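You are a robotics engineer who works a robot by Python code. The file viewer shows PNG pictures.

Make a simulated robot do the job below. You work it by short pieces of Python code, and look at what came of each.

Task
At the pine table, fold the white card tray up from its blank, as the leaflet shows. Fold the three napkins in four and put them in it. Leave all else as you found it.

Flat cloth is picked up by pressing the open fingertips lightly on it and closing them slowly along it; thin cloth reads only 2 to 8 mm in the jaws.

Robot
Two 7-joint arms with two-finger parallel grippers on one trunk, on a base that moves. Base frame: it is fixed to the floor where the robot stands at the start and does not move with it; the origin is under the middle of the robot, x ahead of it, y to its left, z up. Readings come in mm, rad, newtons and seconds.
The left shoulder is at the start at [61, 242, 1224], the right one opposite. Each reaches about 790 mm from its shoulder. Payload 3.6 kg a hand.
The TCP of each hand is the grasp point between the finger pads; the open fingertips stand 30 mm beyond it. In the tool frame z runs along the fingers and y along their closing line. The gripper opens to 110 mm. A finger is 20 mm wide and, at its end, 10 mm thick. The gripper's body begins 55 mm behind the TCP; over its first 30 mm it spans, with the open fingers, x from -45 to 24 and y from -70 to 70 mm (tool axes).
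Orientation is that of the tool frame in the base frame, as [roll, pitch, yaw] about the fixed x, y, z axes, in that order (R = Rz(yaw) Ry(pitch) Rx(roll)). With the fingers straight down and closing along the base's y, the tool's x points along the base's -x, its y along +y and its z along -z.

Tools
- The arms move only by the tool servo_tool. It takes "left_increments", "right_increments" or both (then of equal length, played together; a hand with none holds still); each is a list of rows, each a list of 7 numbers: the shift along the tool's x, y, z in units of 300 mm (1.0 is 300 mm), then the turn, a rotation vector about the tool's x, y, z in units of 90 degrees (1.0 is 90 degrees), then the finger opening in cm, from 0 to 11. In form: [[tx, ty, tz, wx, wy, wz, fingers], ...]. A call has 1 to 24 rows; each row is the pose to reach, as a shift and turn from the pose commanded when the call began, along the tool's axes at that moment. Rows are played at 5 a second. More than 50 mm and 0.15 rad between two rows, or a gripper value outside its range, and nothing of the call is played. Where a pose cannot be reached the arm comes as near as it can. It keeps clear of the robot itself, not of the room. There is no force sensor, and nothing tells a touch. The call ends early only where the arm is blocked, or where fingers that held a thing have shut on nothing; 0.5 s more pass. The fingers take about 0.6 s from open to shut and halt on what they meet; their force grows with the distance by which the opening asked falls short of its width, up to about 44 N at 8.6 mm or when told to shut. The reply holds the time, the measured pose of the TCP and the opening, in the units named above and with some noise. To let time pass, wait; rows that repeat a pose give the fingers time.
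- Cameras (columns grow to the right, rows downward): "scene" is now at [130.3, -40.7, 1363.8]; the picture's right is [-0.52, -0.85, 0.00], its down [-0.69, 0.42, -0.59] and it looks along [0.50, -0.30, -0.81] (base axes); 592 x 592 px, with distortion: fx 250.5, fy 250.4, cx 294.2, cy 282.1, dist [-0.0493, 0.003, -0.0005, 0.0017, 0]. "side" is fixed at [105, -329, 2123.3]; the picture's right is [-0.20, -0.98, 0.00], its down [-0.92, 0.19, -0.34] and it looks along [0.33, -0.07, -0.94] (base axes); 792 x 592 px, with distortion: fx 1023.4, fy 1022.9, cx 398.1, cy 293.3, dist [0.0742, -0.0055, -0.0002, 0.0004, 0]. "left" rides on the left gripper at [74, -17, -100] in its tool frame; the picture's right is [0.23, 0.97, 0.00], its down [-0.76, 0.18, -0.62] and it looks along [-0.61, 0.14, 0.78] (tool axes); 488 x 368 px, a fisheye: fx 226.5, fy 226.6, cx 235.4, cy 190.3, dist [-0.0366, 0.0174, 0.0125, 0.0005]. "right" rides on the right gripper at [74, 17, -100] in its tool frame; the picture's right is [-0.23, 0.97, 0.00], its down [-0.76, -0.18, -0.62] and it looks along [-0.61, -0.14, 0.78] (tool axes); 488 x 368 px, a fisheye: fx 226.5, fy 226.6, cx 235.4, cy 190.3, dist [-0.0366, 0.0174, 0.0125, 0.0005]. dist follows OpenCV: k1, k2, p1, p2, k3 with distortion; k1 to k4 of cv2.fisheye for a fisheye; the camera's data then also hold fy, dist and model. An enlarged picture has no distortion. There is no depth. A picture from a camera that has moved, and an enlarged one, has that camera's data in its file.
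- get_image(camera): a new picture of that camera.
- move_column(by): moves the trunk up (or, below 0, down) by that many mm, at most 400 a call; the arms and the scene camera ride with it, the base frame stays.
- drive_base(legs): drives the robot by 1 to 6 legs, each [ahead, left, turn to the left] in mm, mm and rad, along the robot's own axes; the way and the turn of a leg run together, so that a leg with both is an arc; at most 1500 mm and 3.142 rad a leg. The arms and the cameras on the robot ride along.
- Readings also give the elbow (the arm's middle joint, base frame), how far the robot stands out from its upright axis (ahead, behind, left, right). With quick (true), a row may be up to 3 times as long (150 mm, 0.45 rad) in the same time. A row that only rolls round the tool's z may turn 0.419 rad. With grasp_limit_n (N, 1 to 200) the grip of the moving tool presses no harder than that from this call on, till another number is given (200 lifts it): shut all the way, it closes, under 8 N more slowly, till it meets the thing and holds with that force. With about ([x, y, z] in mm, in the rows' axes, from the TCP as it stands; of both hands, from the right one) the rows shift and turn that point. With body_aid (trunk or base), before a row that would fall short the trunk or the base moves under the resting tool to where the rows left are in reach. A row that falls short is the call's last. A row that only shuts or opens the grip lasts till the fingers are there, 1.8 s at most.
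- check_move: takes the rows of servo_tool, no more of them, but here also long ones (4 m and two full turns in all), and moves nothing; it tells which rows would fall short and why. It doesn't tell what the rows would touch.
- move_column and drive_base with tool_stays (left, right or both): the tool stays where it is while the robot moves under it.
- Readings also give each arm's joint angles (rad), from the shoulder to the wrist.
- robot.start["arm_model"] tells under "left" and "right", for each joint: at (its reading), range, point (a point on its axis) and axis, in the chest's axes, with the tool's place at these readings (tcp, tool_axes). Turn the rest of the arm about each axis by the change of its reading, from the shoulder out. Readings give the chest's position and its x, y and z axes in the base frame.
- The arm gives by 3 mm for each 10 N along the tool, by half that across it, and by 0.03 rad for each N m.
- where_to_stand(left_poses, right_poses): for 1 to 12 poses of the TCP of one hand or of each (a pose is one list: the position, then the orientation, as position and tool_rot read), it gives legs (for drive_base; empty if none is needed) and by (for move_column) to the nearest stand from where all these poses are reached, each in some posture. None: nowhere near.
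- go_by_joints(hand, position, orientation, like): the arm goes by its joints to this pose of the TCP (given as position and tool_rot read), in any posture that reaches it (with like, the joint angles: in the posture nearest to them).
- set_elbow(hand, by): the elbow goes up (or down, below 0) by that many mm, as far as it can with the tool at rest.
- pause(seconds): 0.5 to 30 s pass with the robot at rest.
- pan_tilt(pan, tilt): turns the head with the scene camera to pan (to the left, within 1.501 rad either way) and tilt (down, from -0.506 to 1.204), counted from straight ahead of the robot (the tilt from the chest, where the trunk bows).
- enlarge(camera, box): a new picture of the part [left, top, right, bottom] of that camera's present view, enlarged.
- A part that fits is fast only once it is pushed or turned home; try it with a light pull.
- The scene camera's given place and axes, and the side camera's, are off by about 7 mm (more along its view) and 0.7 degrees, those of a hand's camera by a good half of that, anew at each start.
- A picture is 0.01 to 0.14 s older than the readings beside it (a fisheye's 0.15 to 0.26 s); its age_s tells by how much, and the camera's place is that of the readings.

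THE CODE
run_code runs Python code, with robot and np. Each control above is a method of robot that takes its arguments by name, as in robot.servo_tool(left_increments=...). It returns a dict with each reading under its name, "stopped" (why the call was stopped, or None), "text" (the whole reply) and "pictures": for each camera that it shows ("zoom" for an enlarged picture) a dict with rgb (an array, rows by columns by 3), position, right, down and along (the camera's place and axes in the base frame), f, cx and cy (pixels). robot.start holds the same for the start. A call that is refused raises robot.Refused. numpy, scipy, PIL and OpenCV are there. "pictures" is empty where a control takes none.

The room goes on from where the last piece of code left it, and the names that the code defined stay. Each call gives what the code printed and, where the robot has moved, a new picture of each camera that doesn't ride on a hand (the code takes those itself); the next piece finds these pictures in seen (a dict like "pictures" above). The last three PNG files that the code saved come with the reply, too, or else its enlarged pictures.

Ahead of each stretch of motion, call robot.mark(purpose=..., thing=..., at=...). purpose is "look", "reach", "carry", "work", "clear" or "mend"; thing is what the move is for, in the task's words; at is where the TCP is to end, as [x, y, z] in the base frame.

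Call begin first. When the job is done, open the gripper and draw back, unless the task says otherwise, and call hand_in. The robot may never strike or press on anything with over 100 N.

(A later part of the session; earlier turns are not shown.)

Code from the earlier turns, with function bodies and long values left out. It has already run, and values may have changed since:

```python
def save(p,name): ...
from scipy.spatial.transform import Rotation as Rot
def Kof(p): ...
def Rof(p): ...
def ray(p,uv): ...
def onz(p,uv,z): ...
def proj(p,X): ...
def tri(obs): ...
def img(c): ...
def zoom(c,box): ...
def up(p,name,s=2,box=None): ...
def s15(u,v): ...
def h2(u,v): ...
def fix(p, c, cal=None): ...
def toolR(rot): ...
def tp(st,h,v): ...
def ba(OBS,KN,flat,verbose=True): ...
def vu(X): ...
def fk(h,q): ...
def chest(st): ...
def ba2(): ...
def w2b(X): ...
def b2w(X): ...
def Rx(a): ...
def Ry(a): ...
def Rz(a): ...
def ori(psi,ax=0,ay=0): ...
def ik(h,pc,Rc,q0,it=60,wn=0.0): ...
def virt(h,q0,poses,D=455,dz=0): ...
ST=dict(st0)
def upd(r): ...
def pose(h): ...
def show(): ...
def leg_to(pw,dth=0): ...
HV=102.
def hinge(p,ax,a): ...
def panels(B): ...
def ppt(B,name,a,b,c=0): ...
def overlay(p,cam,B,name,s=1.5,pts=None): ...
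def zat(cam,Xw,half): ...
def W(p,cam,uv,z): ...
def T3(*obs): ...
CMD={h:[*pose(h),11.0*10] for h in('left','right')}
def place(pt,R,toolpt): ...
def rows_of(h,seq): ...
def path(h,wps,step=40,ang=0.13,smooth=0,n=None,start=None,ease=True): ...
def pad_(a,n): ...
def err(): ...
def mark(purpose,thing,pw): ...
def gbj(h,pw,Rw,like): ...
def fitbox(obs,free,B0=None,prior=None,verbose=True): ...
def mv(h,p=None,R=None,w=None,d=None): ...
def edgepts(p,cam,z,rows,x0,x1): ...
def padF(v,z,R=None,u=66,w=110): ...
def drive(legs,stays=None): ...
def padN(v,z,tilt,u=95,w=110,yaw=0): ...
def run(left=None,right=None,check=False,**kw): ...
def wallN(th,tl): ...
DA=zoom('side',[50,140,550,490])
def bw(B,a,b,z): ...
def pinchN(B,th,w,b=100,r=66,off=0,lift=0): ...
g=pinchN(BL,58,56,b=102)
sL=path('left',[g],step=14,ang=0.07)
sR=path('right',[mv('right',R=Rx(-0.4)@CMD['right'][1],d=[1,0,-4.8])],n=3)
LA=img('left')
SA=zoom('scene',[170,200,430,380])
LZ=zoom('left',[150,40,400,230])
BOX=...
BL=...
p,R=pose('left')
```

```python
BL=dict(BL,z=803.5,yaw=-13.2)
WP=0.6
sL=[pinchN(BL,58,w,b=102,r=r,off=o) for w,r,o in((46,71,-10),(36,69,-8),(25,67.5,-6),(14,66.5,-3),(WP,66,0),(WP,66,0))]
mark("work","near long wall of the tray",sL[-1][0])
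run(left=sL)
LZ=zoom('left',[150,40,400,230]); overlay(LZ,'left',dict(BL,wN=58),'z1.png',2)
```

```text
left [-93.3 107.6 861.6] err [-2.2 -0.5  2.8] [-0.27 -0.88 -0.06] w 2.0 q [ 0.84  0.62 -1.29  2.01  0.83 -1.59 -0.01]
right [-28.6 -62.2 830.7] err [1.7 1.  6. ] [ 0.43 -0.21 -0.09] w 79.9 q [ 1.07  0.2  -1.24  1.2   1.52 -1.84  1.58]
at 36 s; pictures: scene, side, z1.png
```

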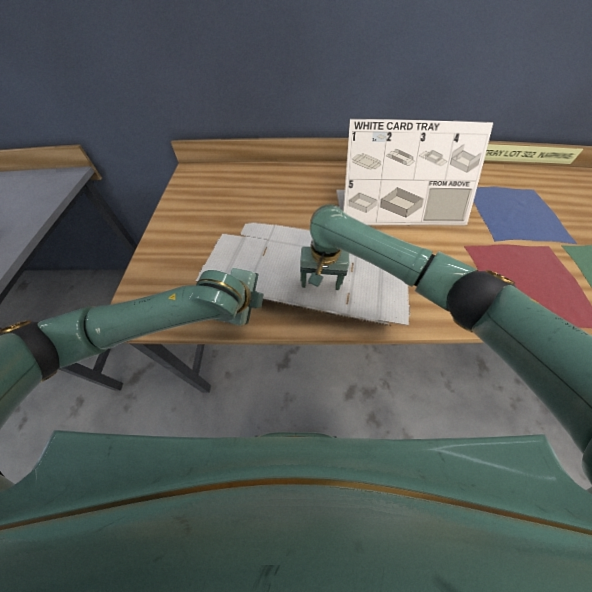

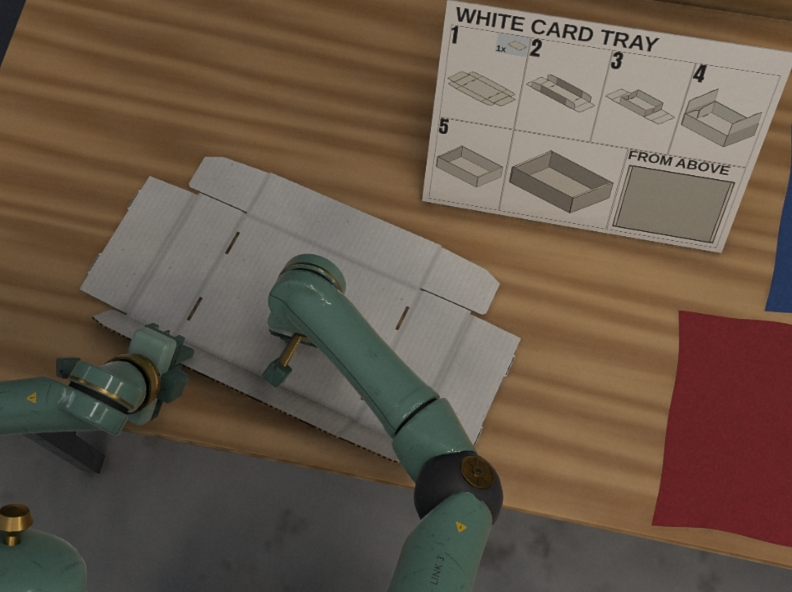

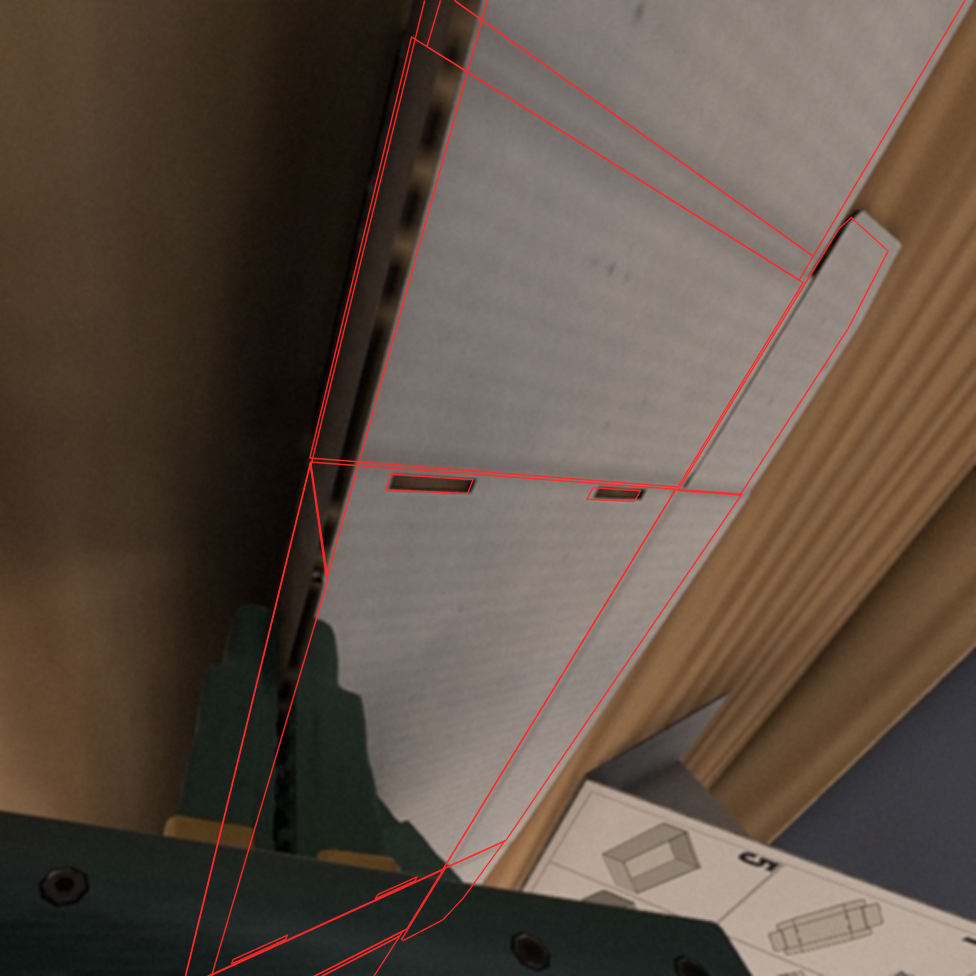

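```python
RP=68.0
ths=[61,67,75,83,91,99,107,115,122,128,131]
sL=[pinchN(BL,t,WP,b=102,r=RP) for t in ths]
mark("work","near long wall of the tray",sL[-1][0])
run(left=sL)
SA=zoom('scene',[170,180,430,380]); overlay(SA,'scene',dict(BOX,wN=131),'z3.png')
LZ=zoom('left',[100,20,400,230]); overlay(LZ,'left',dict(BL,wN=131),'z1.png',2)
```

```text
Traceback (most recent call last):
  File "code38", line 6, in <module>
    run(left=sL)
    ~~~^^^^^^^^^
  File "code31", line 9, in run
    if 'every row is in reach' not in r['text']: raise RuntimeError('not run: '+r['text'])
                                                 ^^^^^^^^^^^^^^^^^^^^^^^^^^^^^^^^^^^^^^^^^
RuntimeError: not run: left hand would fall short: row 9, 10, 11 (row 9: the arm is stretched; short by 5.0 mm and 0.052 rad; the last pose is in reach with the trunk moved by -200.0 mm; with body_aid the robot looks for a place from which the rows are in reach)
at 36 s; pictures: scene, side
```

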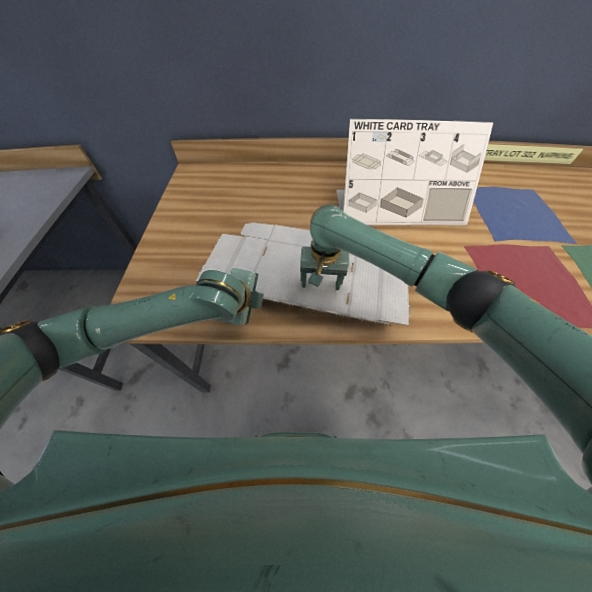

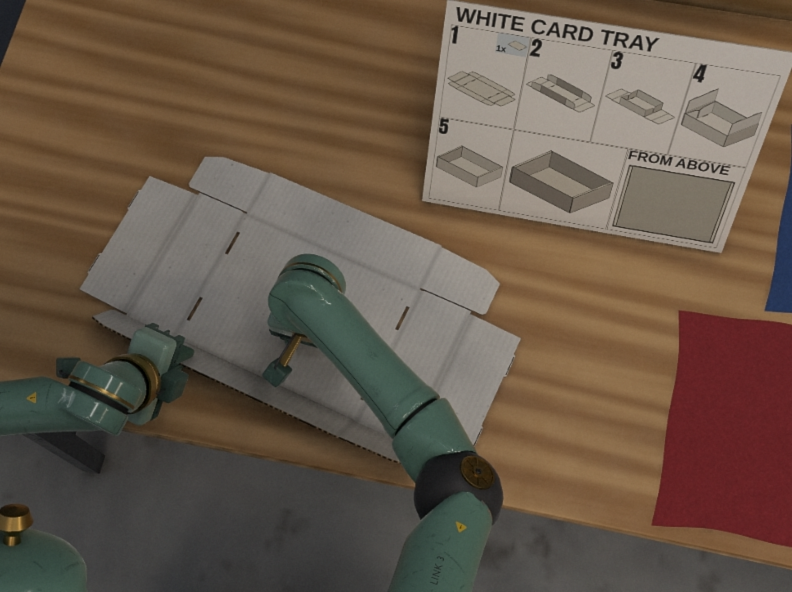

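```python
RP=68.6
BT=dict(BL,v=-66.,u=0.,yaw=0.)
def mixB(A,B,s): return {k:A[k]+(B[k]-A[k])*s for k in A}
ths=[58,62,68,75,83,91,99,107,115,122,128,131]; ss=[0,0.03,0.12,0.25,0.4,0.55,0.7,0.82,0.92,0.98,1,1]
sL=[pinchN(mixB(BL,BT,s),t,WP,b=102,r=RP) for t,s in zip(ths,ss)]
pR=np.array([30,-115,1050.])
sR=path('right',[mv('right',d=[0,-3,45],R=ori(8)),(pR,ori(90),70)],step=40,ang=0.14,smooth=20)
print(len(sL),len(sR))
mark("work","near long wall of the tray",sL[-1][0])
run(left=[mv('left')]+sL,right=sR)
BOX=dict(BT,wN=131,z=801)
SA=zoom('scene',[150,200,450,400]); overlay(SA,'scene',BOX,'z3.png')
LA=img('left'); overlay(LA,'left',dict(BT,wN=131),'z1.png',2)
```

```text
12 14
left [-122.9  101.   855.4] err [ 0.1 -1.   0.8] [-0.   -0.52 -0.25] w 2.0 q [ 1.18  0.23 -1.42  1.03  2.5  -2.33  0.11]
right [  32.2 -114.6 1048.7] err [ 2.2  0.4 -1.3] [0.11 0.21 0.36] w 71.0 q [ 1.44  0.27 -1.06  1.2   2.09 -2.4   0.15]
at 39 s; pictures: scene, side, z3.png, z1.png
```

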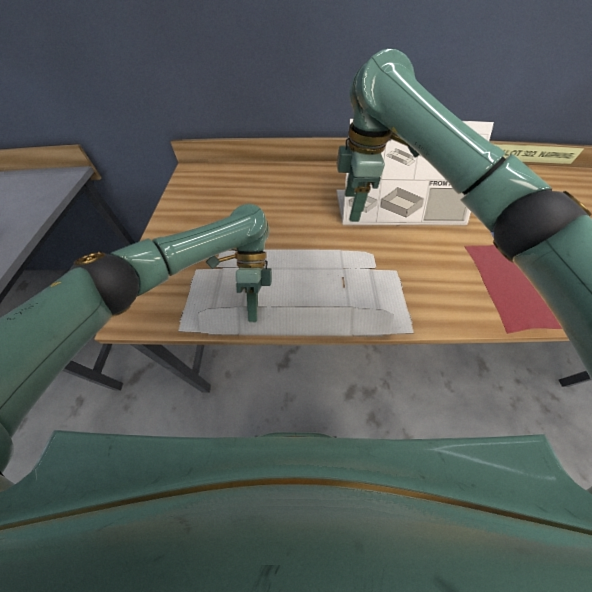

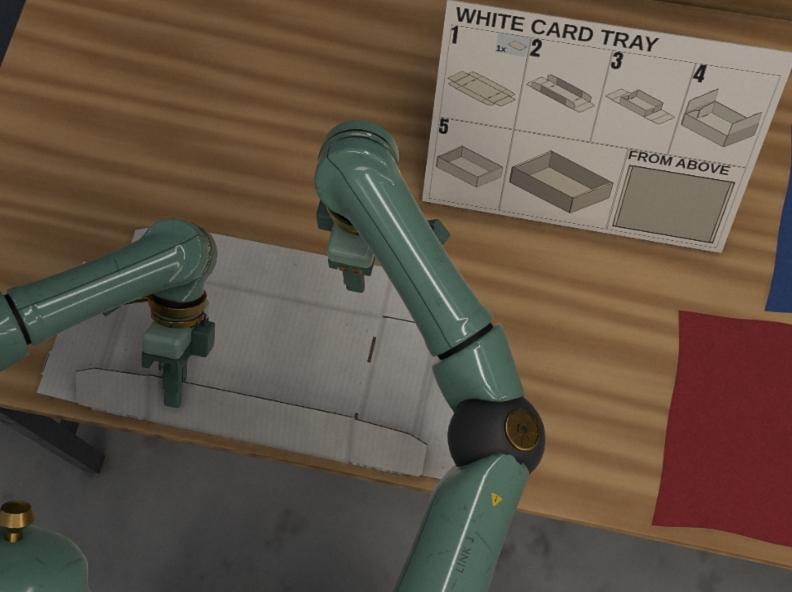

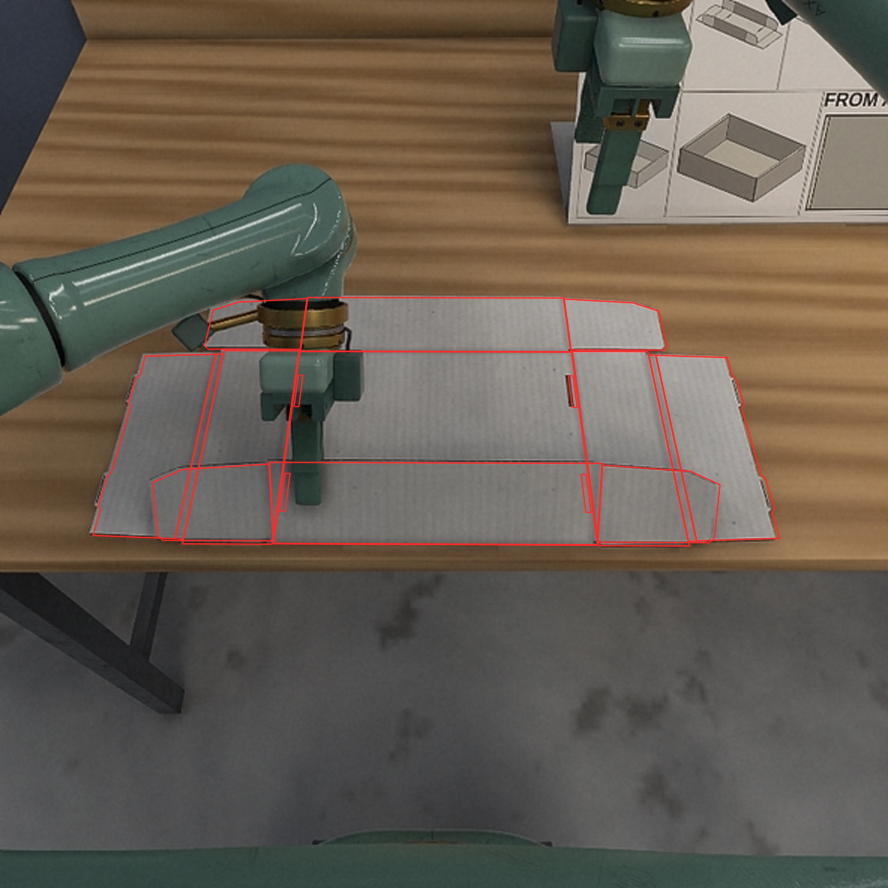

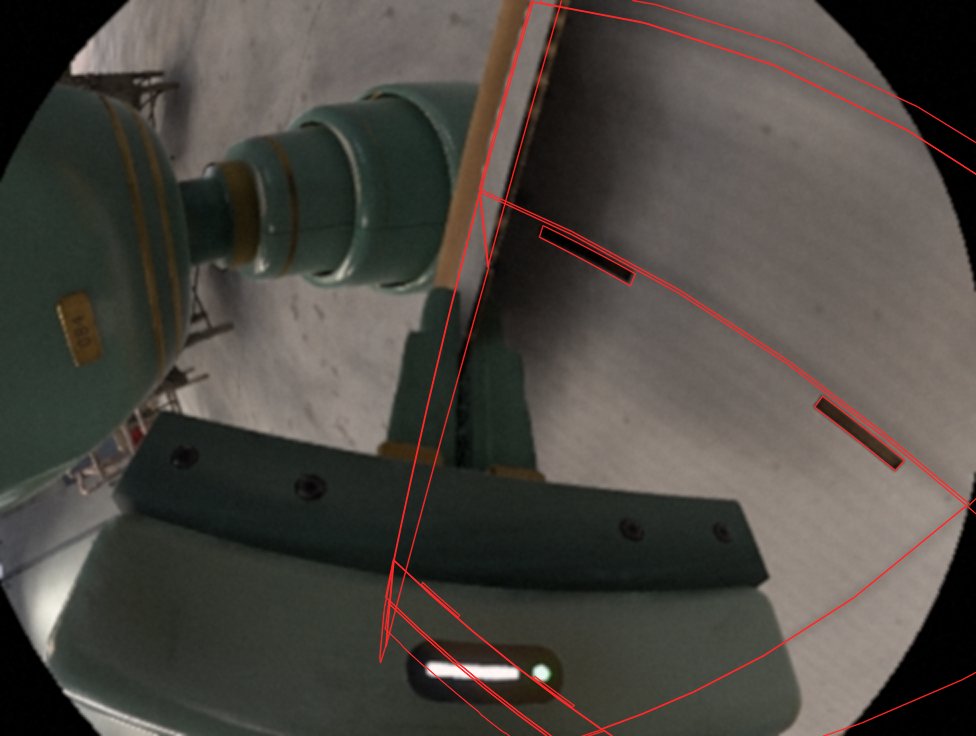

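```python
CMD['right'][:2]=pose('right')
ths=[127,120,112,104,96,88,80,72,65,59,56]
sL=[pinchN(BT,t,WP,b=102,r=RP+0.4) for t in ths]
mark("work","far long wall of the tray, lifted by tipping the base",sL[-1][0])
run(left=sL)
SA=zoom('scene',[150,170,450,400]); up(SA,'z3.png',1.5)
RA=img('right'); up(RA,'z1.png',2)
```

```text
left [-207.3  100.8  861.4] err [-0.7 -1.2  1.4] [-0.17 -0.3  -0.08] w 2.0 q [ 0.82  0.59 -1.59  2.3   0.81 -2.11  0.74]
right [  32.  -114.7 1048.5] err [-0.2 -0.1 -0.2] [-0.11 -0.12 -0.23] w 71.0 q [ 1.44  0.27 -1.06  1.2   2.09 -2.41  0.16]
at 42 s; pictures: scene, side, z3.png, z1.png
```

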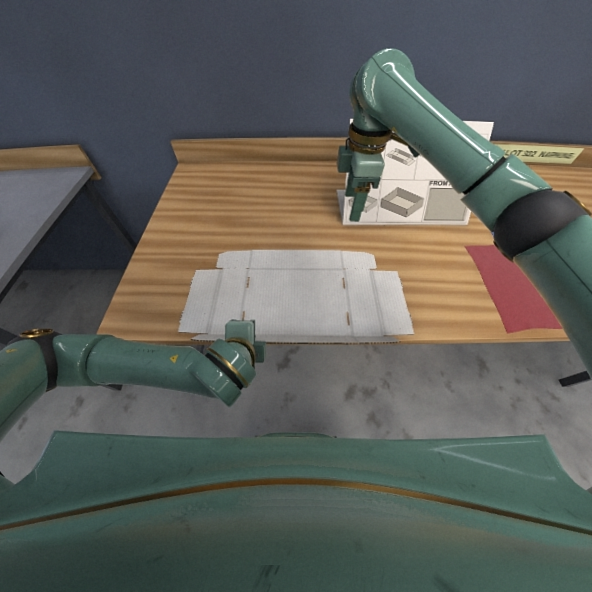

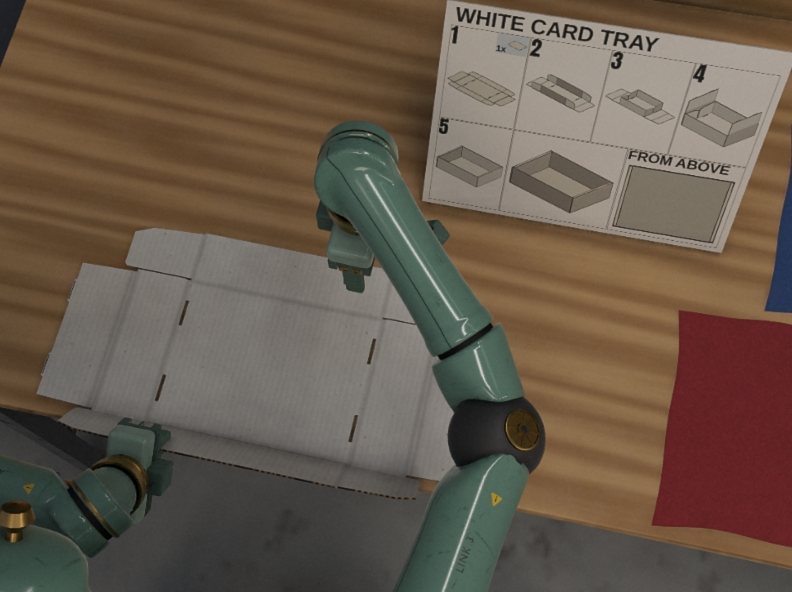

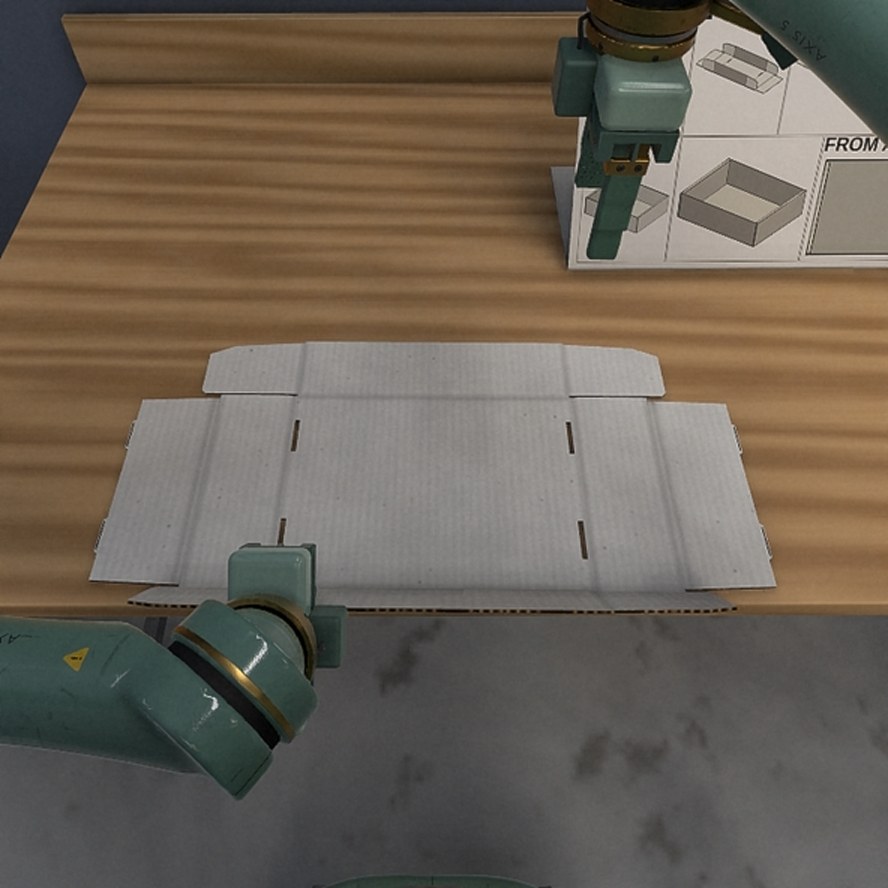

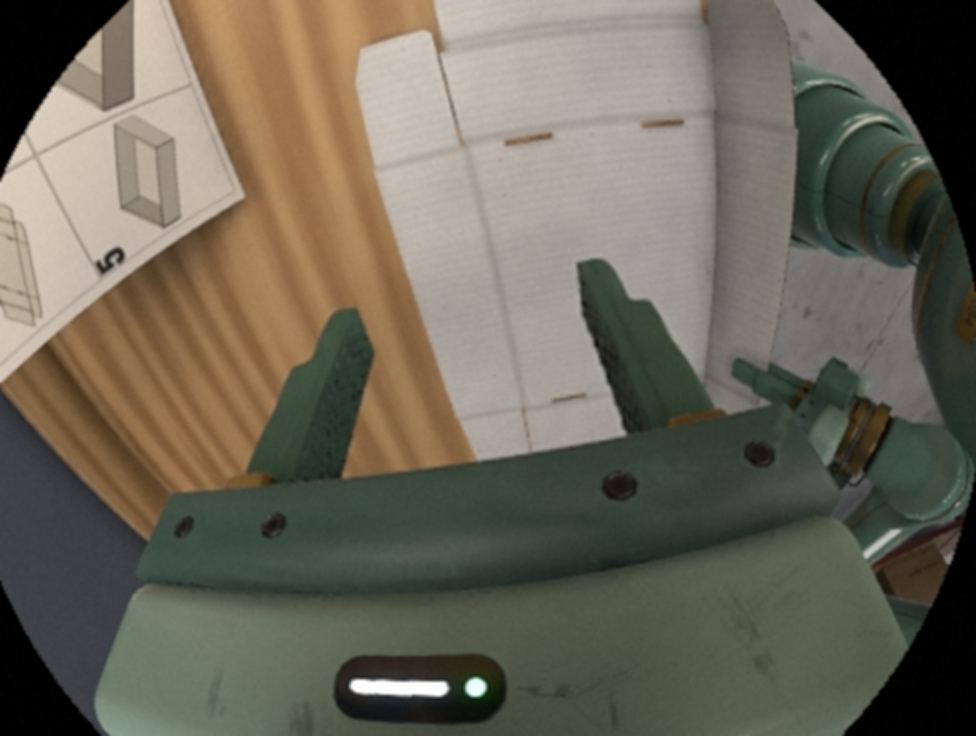

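```python
BT2=dict(BT,v=-96.)
sL=[pinchN(mixB(BT,BT2,s),t,WP,b=102,r=RP+0.4) for t,s in zip([59,65,72,79,85,88,90],[0,0.1,0.3,0.55,0.8,0.95,1])]
sR=path('right',[([38,-100,842],ori(90),24)],step=36)+[(np.array([38,-100,z]),ori(90),24) for z in(833,829,826.5)]
mark("reach","far long wall of the tray, to pin it",sR[-1][0])
run(left=sL,right=sR)
print(b2w(ST['right_elbow']),b2w(ST['left_elbow']))
BOX=dict(BT2,z=801,wN=90)
SA=zoom('scene',[150,170,450,400]); overlay(SA,'scene',BOX,'z3.png')
RA=img('right'); overlay(RA,'right',BOX,'z1.png',2)
```

```text
left [-198.4  101.1  872.6] err [-0.4 -0.9  0.8] [ 0.11 -0.61 -0.37] w 2.0 q [ 0.99  0.56 -1.38  2.08  1.65 -2.06  0.55]
right [  37.8 -100.7  831.5] err [-0.2 -0.7  5. ] [-0.11 -0.09 -0.27] w 24.1 q [ 1.1   0.09 -1.01  0.81  1.39 -1.8  -0.41]
[-210.221 -242.167 1065.   ] [-263.235  382.389 1048.9  ]
at 44 s; pictures: scene, side, z3.png, z1.png
```

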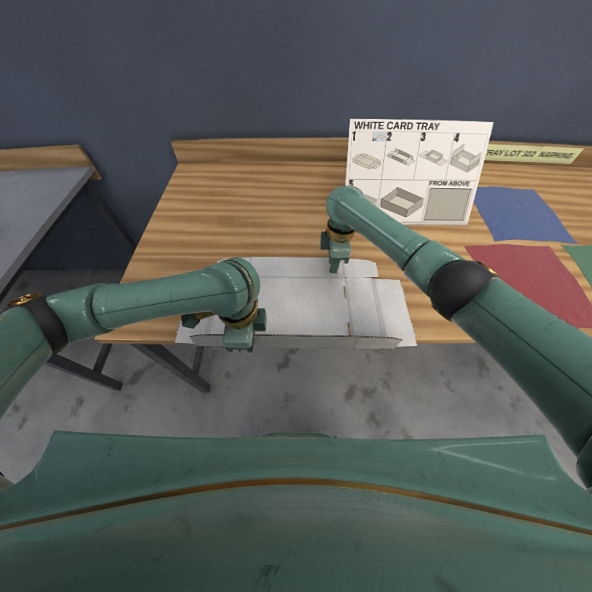

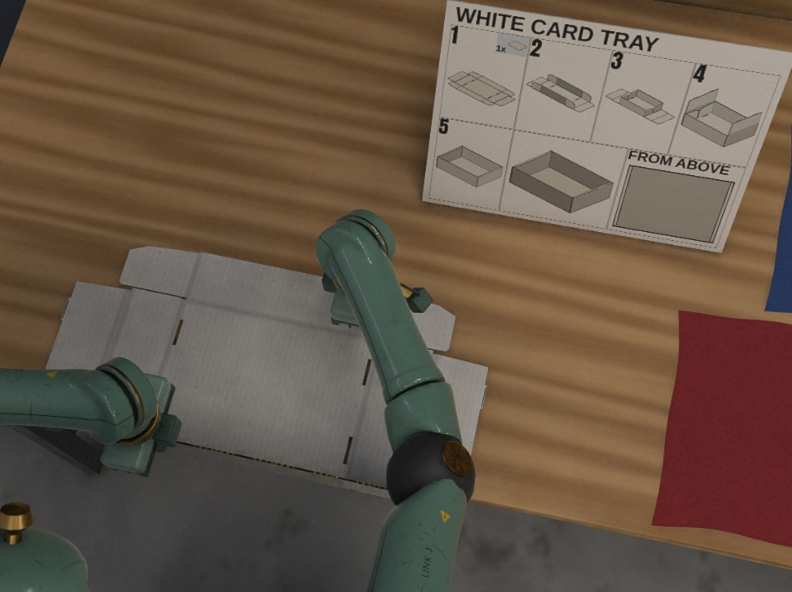

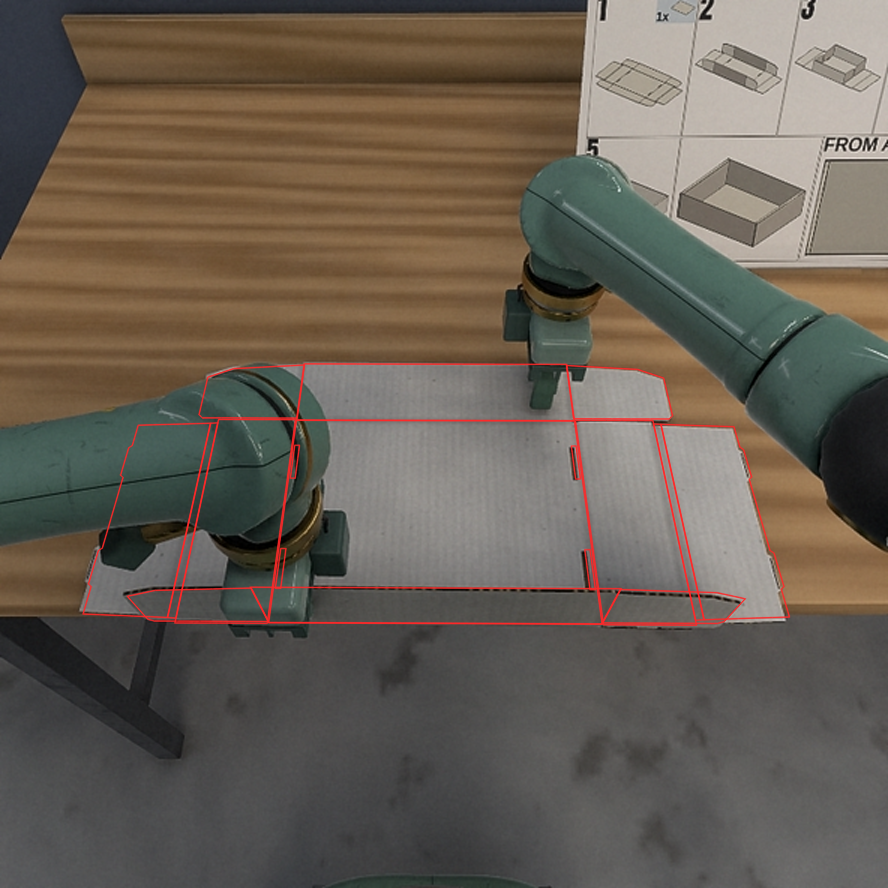

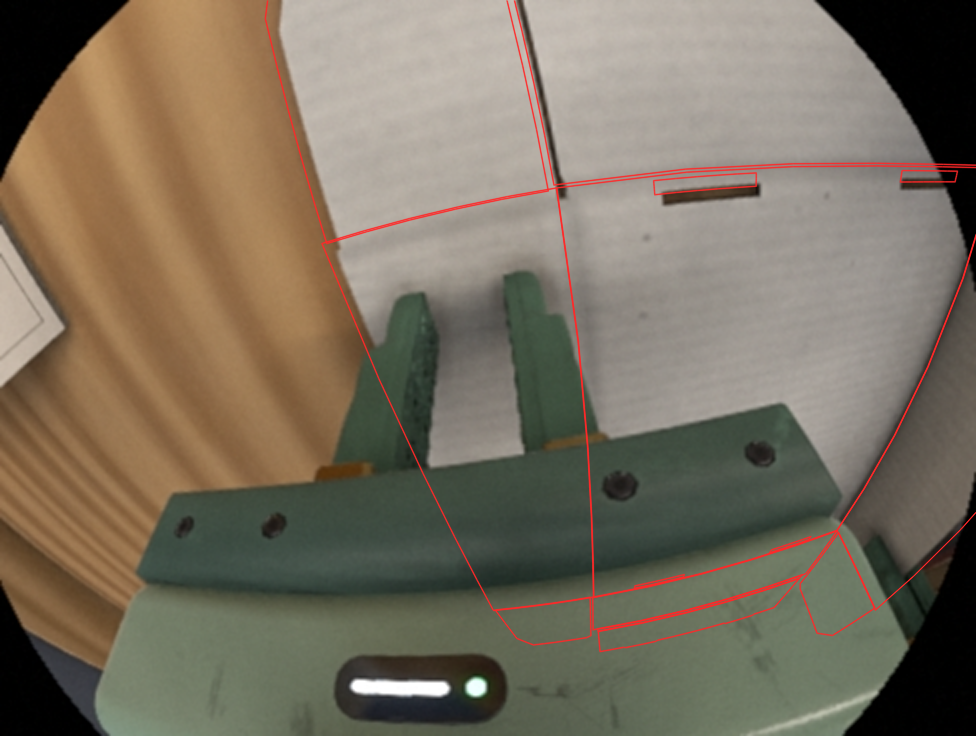

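```python
mark("work","far long wall of the tray",CMD['right'][0])
r=upd(robot.set_elbow(hand='right',by=120)); print(r['text'][:100]); err()
el=b2w(ST['right_elbow']); wr=pose('right')[0]+[0,0,190]; print(el)
def segd(P_,a,b):
    t=np.clip(((P_-a)@(b-a))/((b-a)@(b-a)),0,1); return np.linalg.norm(P_-(a+t[:,None]*(b-a)),axis=1).min()
for phi in(40,45,50,55):
    c=np.array([6-204*np.cos(np.radians(phi)),803+204*np.sin(np.radians(phi))])
    us=np.linspace(-232,0,30); rimP=np.c_[np.full(30,c[0]),us,np.full(30,c[1]+72)]
    us=np.linspace(-290,0,30); flP=np.c_[np.full(30,c[0]),us,np.full(30,c[1])]
    print(phi,segd(rimP,wr,el).round(),segd(flP,wr,el).round())
```

```text
t: 46.0
left_position: [439.4, -76.1, 872.9]
left_tool_rot: [3.14, -0.001, 1.149]
left_gripper_width
left [-199.3  101.   872.9] err [-1.3 -1.   1.1] [ 0.06 -0.09 -0.02] w 2.0 q [ 0.99  0.56 -1.38  2.08  1.66 -2.06  0.55]
right [  41.1 -104.1  833. ] err [ 3.1 -4.1  6.5] [-0.58 -0.6  -0.39] w 24.1 q [ 1.63 -0.01 -2.49  0.81  2.54 -1.07 -0.66]
[-170.168 -219.062 1184.   ]
40 129.0 187.0
45 112.0 169.0
50 94.0 151.0
55 77.0 134.0
at 46 s; pictures: scene, side
```

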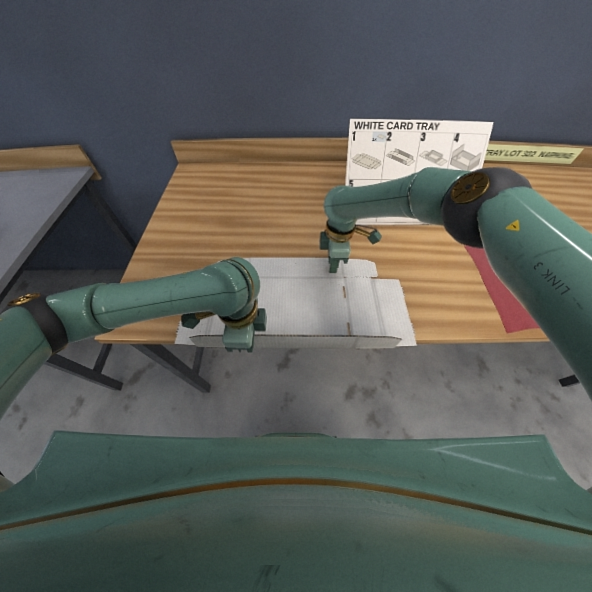

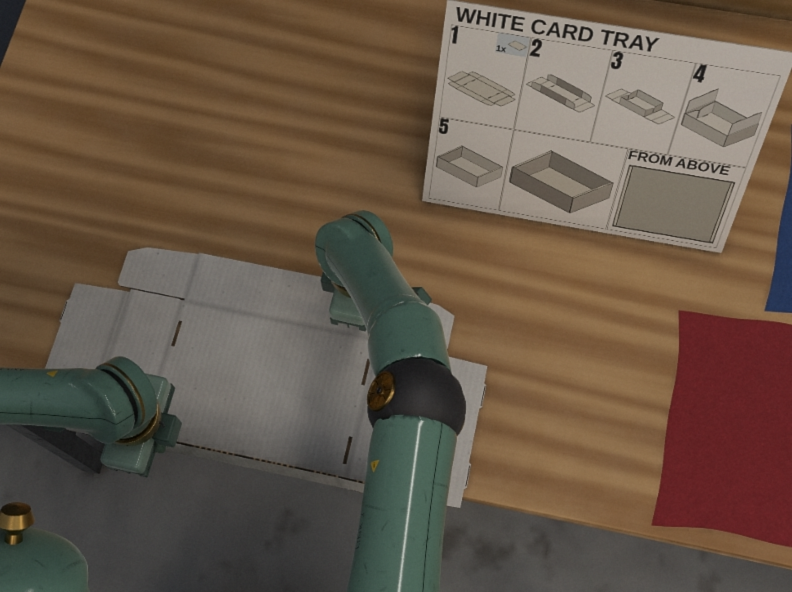

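```python
CMD['right'][:2]=pose('right')
def rollN(phi,om,vc=5.5,w=WP):
    c=np.array([vc-203.5*np.cos(np.radians(phi)),102,802.8+203.5*np.sin(np.radians(phi))]); t=np.radians(om)
    return (c+69*np.array([-np.cos(t),0,np.sin(t)]),ori(-90,0,om-90),w)
phis=[0,2,7,14,22,30,38,45,50,53]
sL=[rollN(p,90+p*0.12) for p in phis]
mark("work","far long wall of the tray",sL[-1][0])
run(left=sL,right=[mv('right',d=[0,0,-3.5])])
SA=zoom('scene',[150,120,450,400]); up(SA,'z3.png',1.5)
RA=img('right'); up(RA,'z1.png',2)
```

```text
left [-111.8  101.6 1035.2] err [-2.5 -0.4  1.3] [ 0.52  0.32 -0.36] w 2.0 q [ 1.49  0.48 -1.33  1.8   2.36 -2.25  0.53]
right [  41.3 -103.7  833.3] err [0.2 0.4 3.8] [ 0.    0.11 -0.17] w 24.1 q [ 1.62 -0.01 -2.48  0.79  2.54 -1.08 -0.66]
at 48 s; pictures: scene, side, z3.png, z1.png
```

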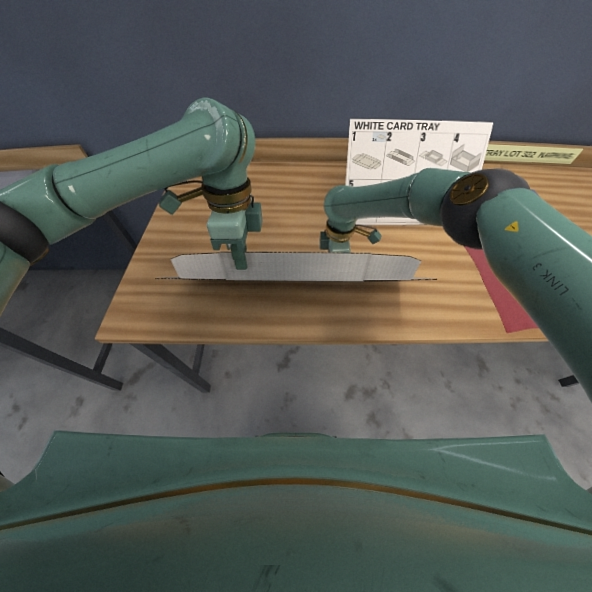

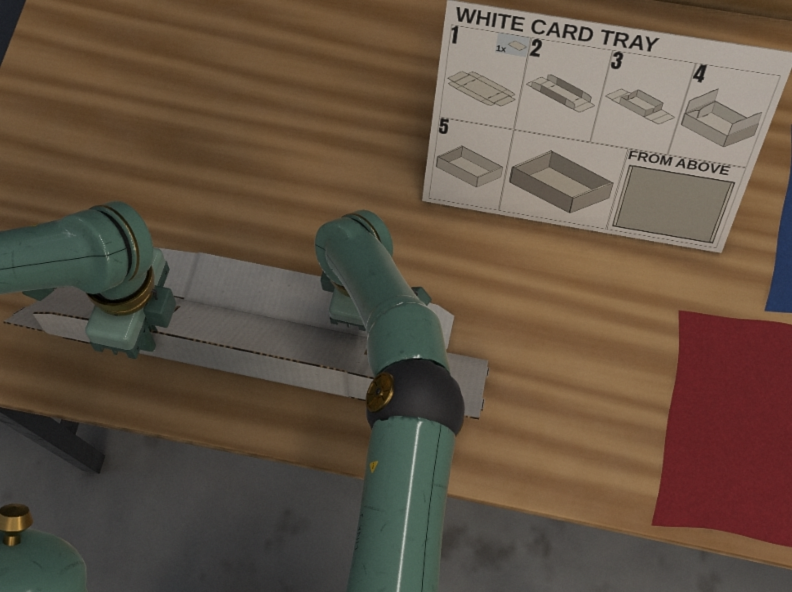

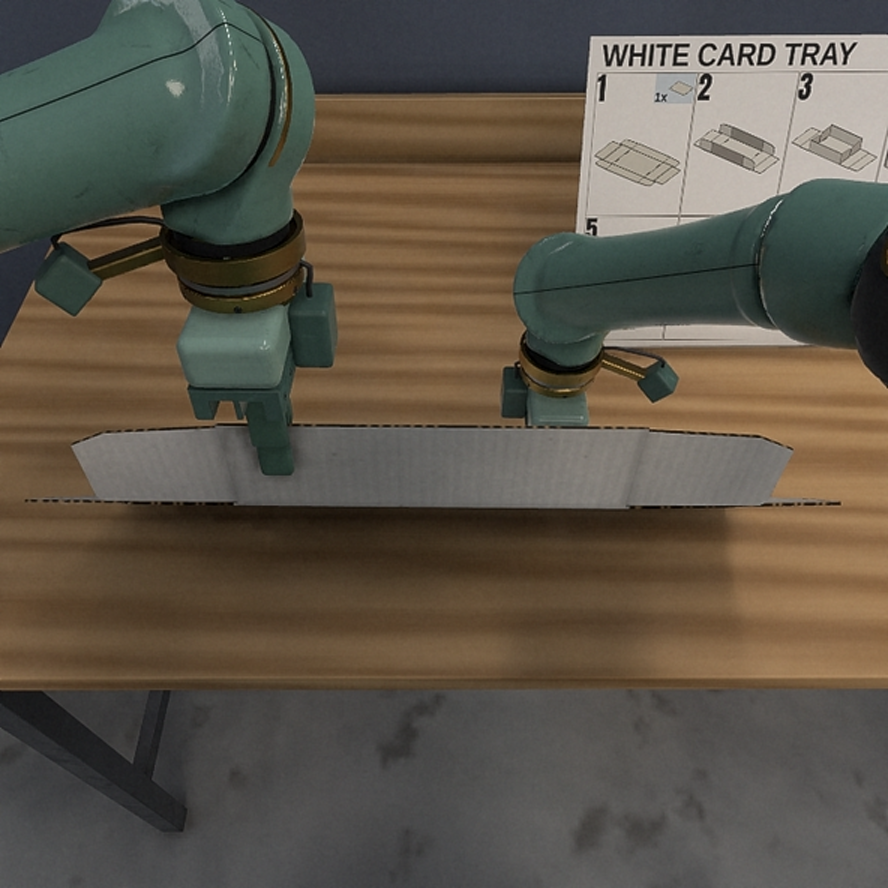

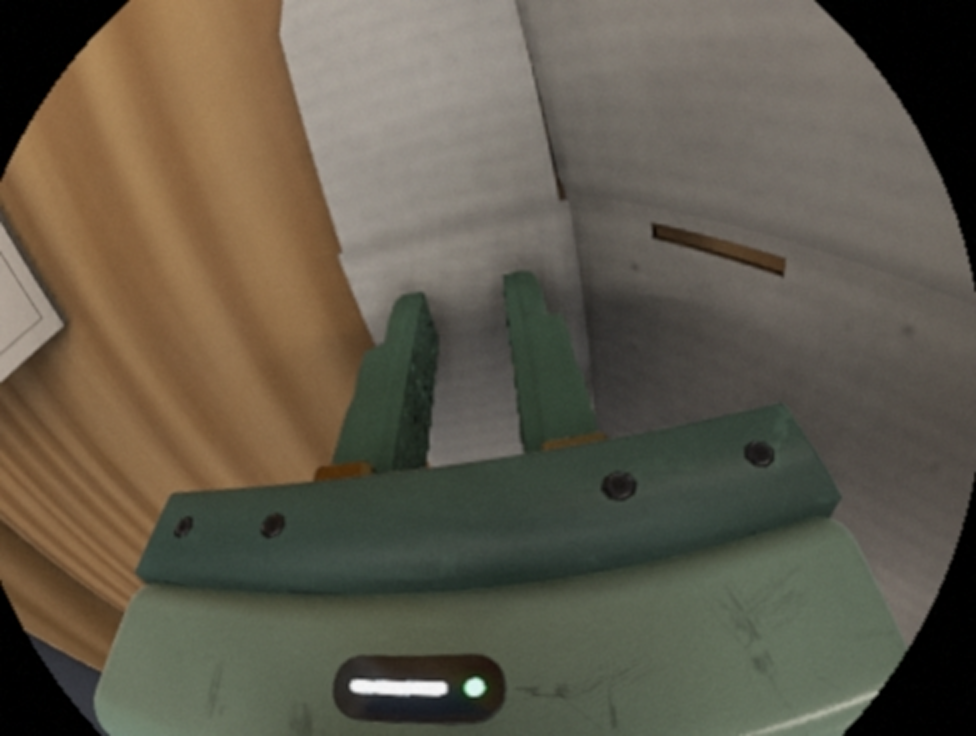

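```python
phis=[53,51,46,39,31,23,15,8,3,0.5,0]; oms=[96.4,97,98,99,100,102,104,106,108,109,110]
sL=[rollN(p,o) for p,o in zip(phis,oms)]
sR=path('right',[mv('right',d=[0,0,25]),([42,-100,895],ori(90),84)],step=20,smooth=8)
mark("work","far long wall of the tray",sL[-1][0])
run(left=sL,right=sR)
SA=zoom('scene',[150,170,450,400]); overlay(SA,'scene',dict(BOX,wN=110,wF=28),'z3.png')
RA=img('right'); overlay(RA,'right',dict(BOX,wN=110,wF=28),'z1.png',2)
```

```text
left [-174.1  101.2  869. ] err [ 0.3 -0.8  1.4] [ 0.06 -0.31 -0.37] w 2.0 q [ 1.08  0.47 -1.36  1.73  2.07 -2.1   0.36]
right [ 39.6 -97.1 888.9] err [-2.4  2.9 -6.1] [0.4  0.38 0.07] w 83.8 q [ 1.7   0.12 -2.22  0.97  2.34 -1.25 -0.48]
at 52 s; pictures: scene, side, z3.png, z1.png
```

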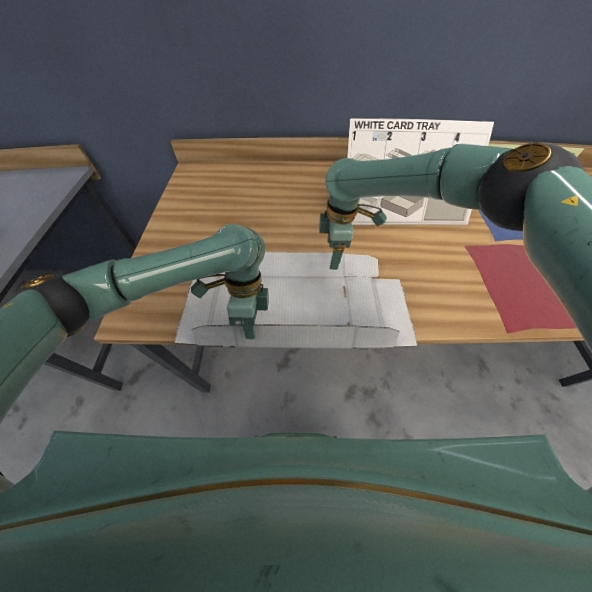

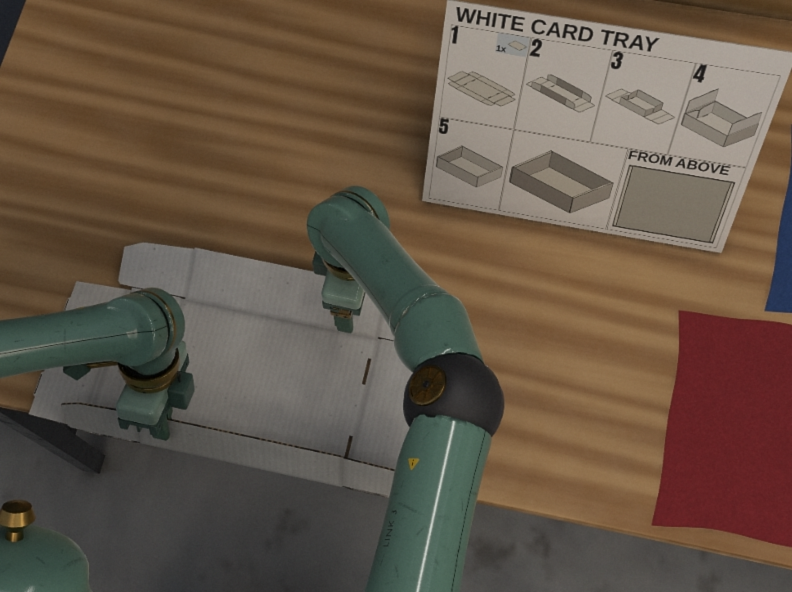

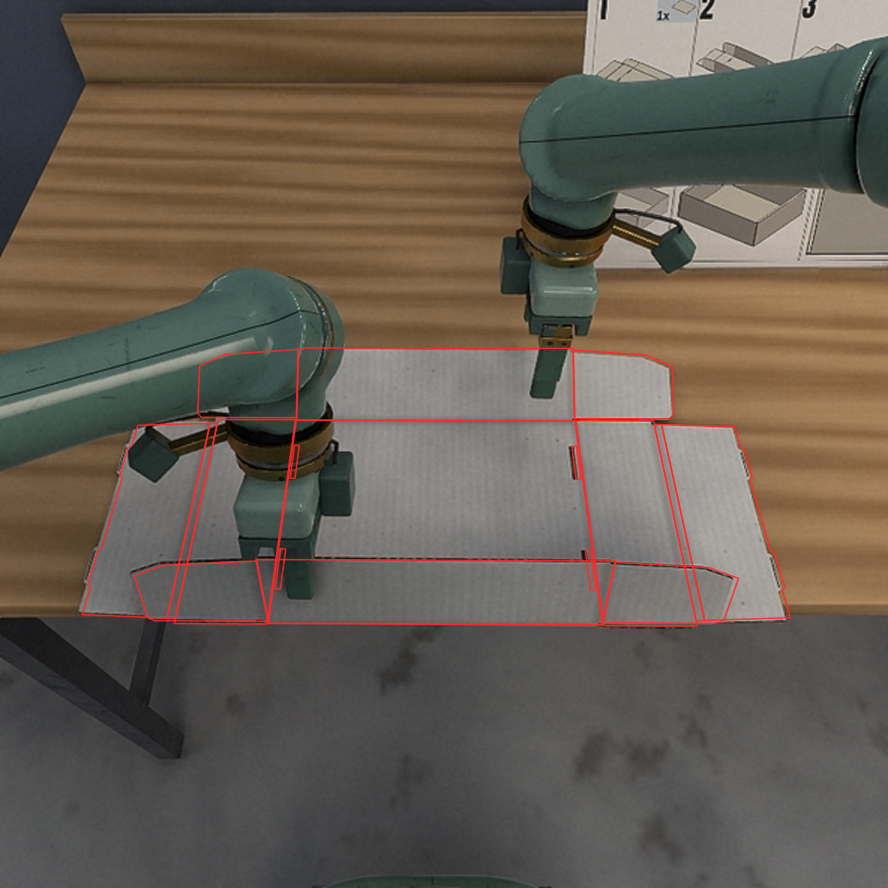

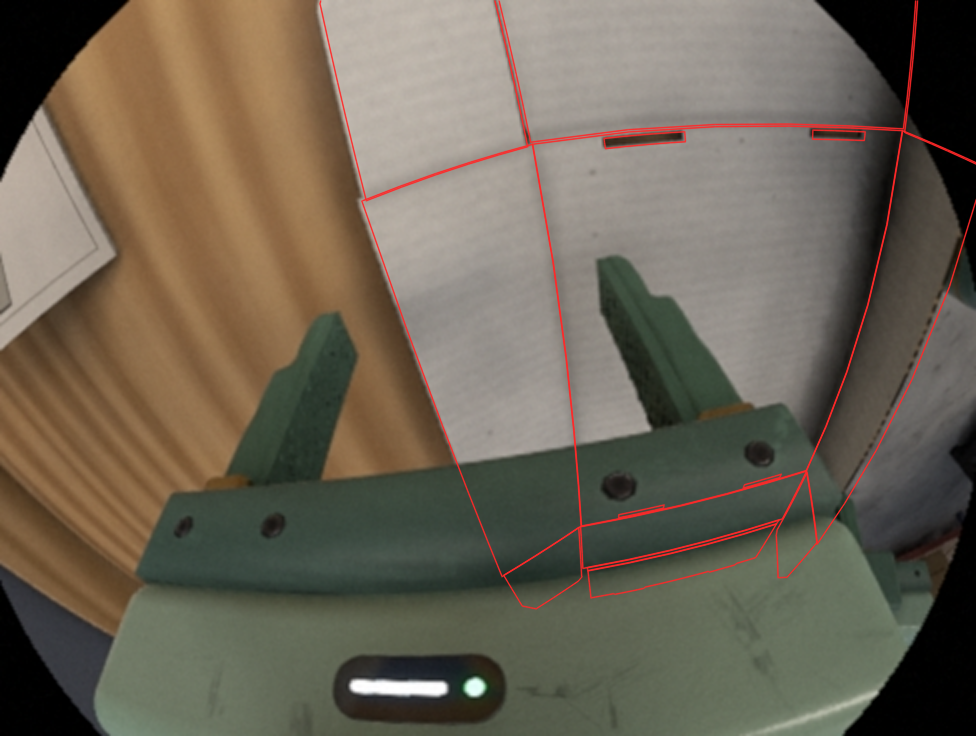

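```python
CMD['right'][:2]=pose('right')
BR=fitbox([(RA,'right',h2(359,200),'wF',174,-135.5),(RA,'right',h2(643,140),'base',54,-131.5),(RA,'right',h2(838,134),'base',-54,-131.5),(RA,'right',h2(526,144),'base',103.5,-135)],['v','u','z','wF'],dict(BOX,wF=28,wN=110),prior={'z':1})
vcF=BR['v']+102; zcF=801.8; print(vcF)
def pushF(th,w,gap=0,s=25):
    t=np.radians(th); R=ori(90); rim=np.array([vcF+72*np.cos(t)+gap+1.2*np.sin(t),-100,zcF+72*np.sin(t)])
    return (place(rim,R,[0,-w/2,30-s]),R,w)
def pinchF(th,w=WP,r=77.5,lift=0):
    t=np.radians(th); return (np.array([vcF+r*np.cos(t),-100,zcF+r*np.sin(t)+lift]),ori(90,0,90-th),w)
sR=path('right',[pushF(28,84,gap=7)],step=16)+[pushF(28,84,gap=2)]
sR+=[pushF(t,w) for t,w in((30,80),(36,72),(44,62),(53,52),(62,42),(71,32),(79,23),(86,14))]+[pinchF(90),pinchF(90)]
sL=[rollN(0,o) for o in np.r_[[110]*6,np.linspace(111,120,6)]]
mark("work","far long wall of the tray",sR[-1][0])
run(left=sL,right=sR)
SA=zoom('scene',[150,170,450,400]); overlay(SA,'scene',dict(BOX,wN=120,wF=90),'z3.png')
RA=img('right'); overlay(RA,'right',dict(BR,wN=120,wF=90),'z1.png',2)
```

```text
{'v': -95.05, 'u': -0.37, 'z': 800.92, 'wF': 28.27} res [-0.1  0.2  0.2 -0.8 -0.1  0.1  0.1  0.5 -0.1]
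6.948453556392764
left [-163.   100.4  863.9] err [ 0.5 -1.6  1.3] [ 0.11 -0.52 -0.54] w 2.0 q [ 1.1   0.4  -1.36  1.51  2.26 -2.18  0.28]
right [  4.9 -99.4 880.5] err [-2.1  0.6  1.2] [ 0.29  0.72 -0.04] w 1.7 q [ 1.7   0.21 -2.17  1.19  2.18 -1.21 -0.34]
at 55 s; pictures: scene, side, z3.png, z1.png
```

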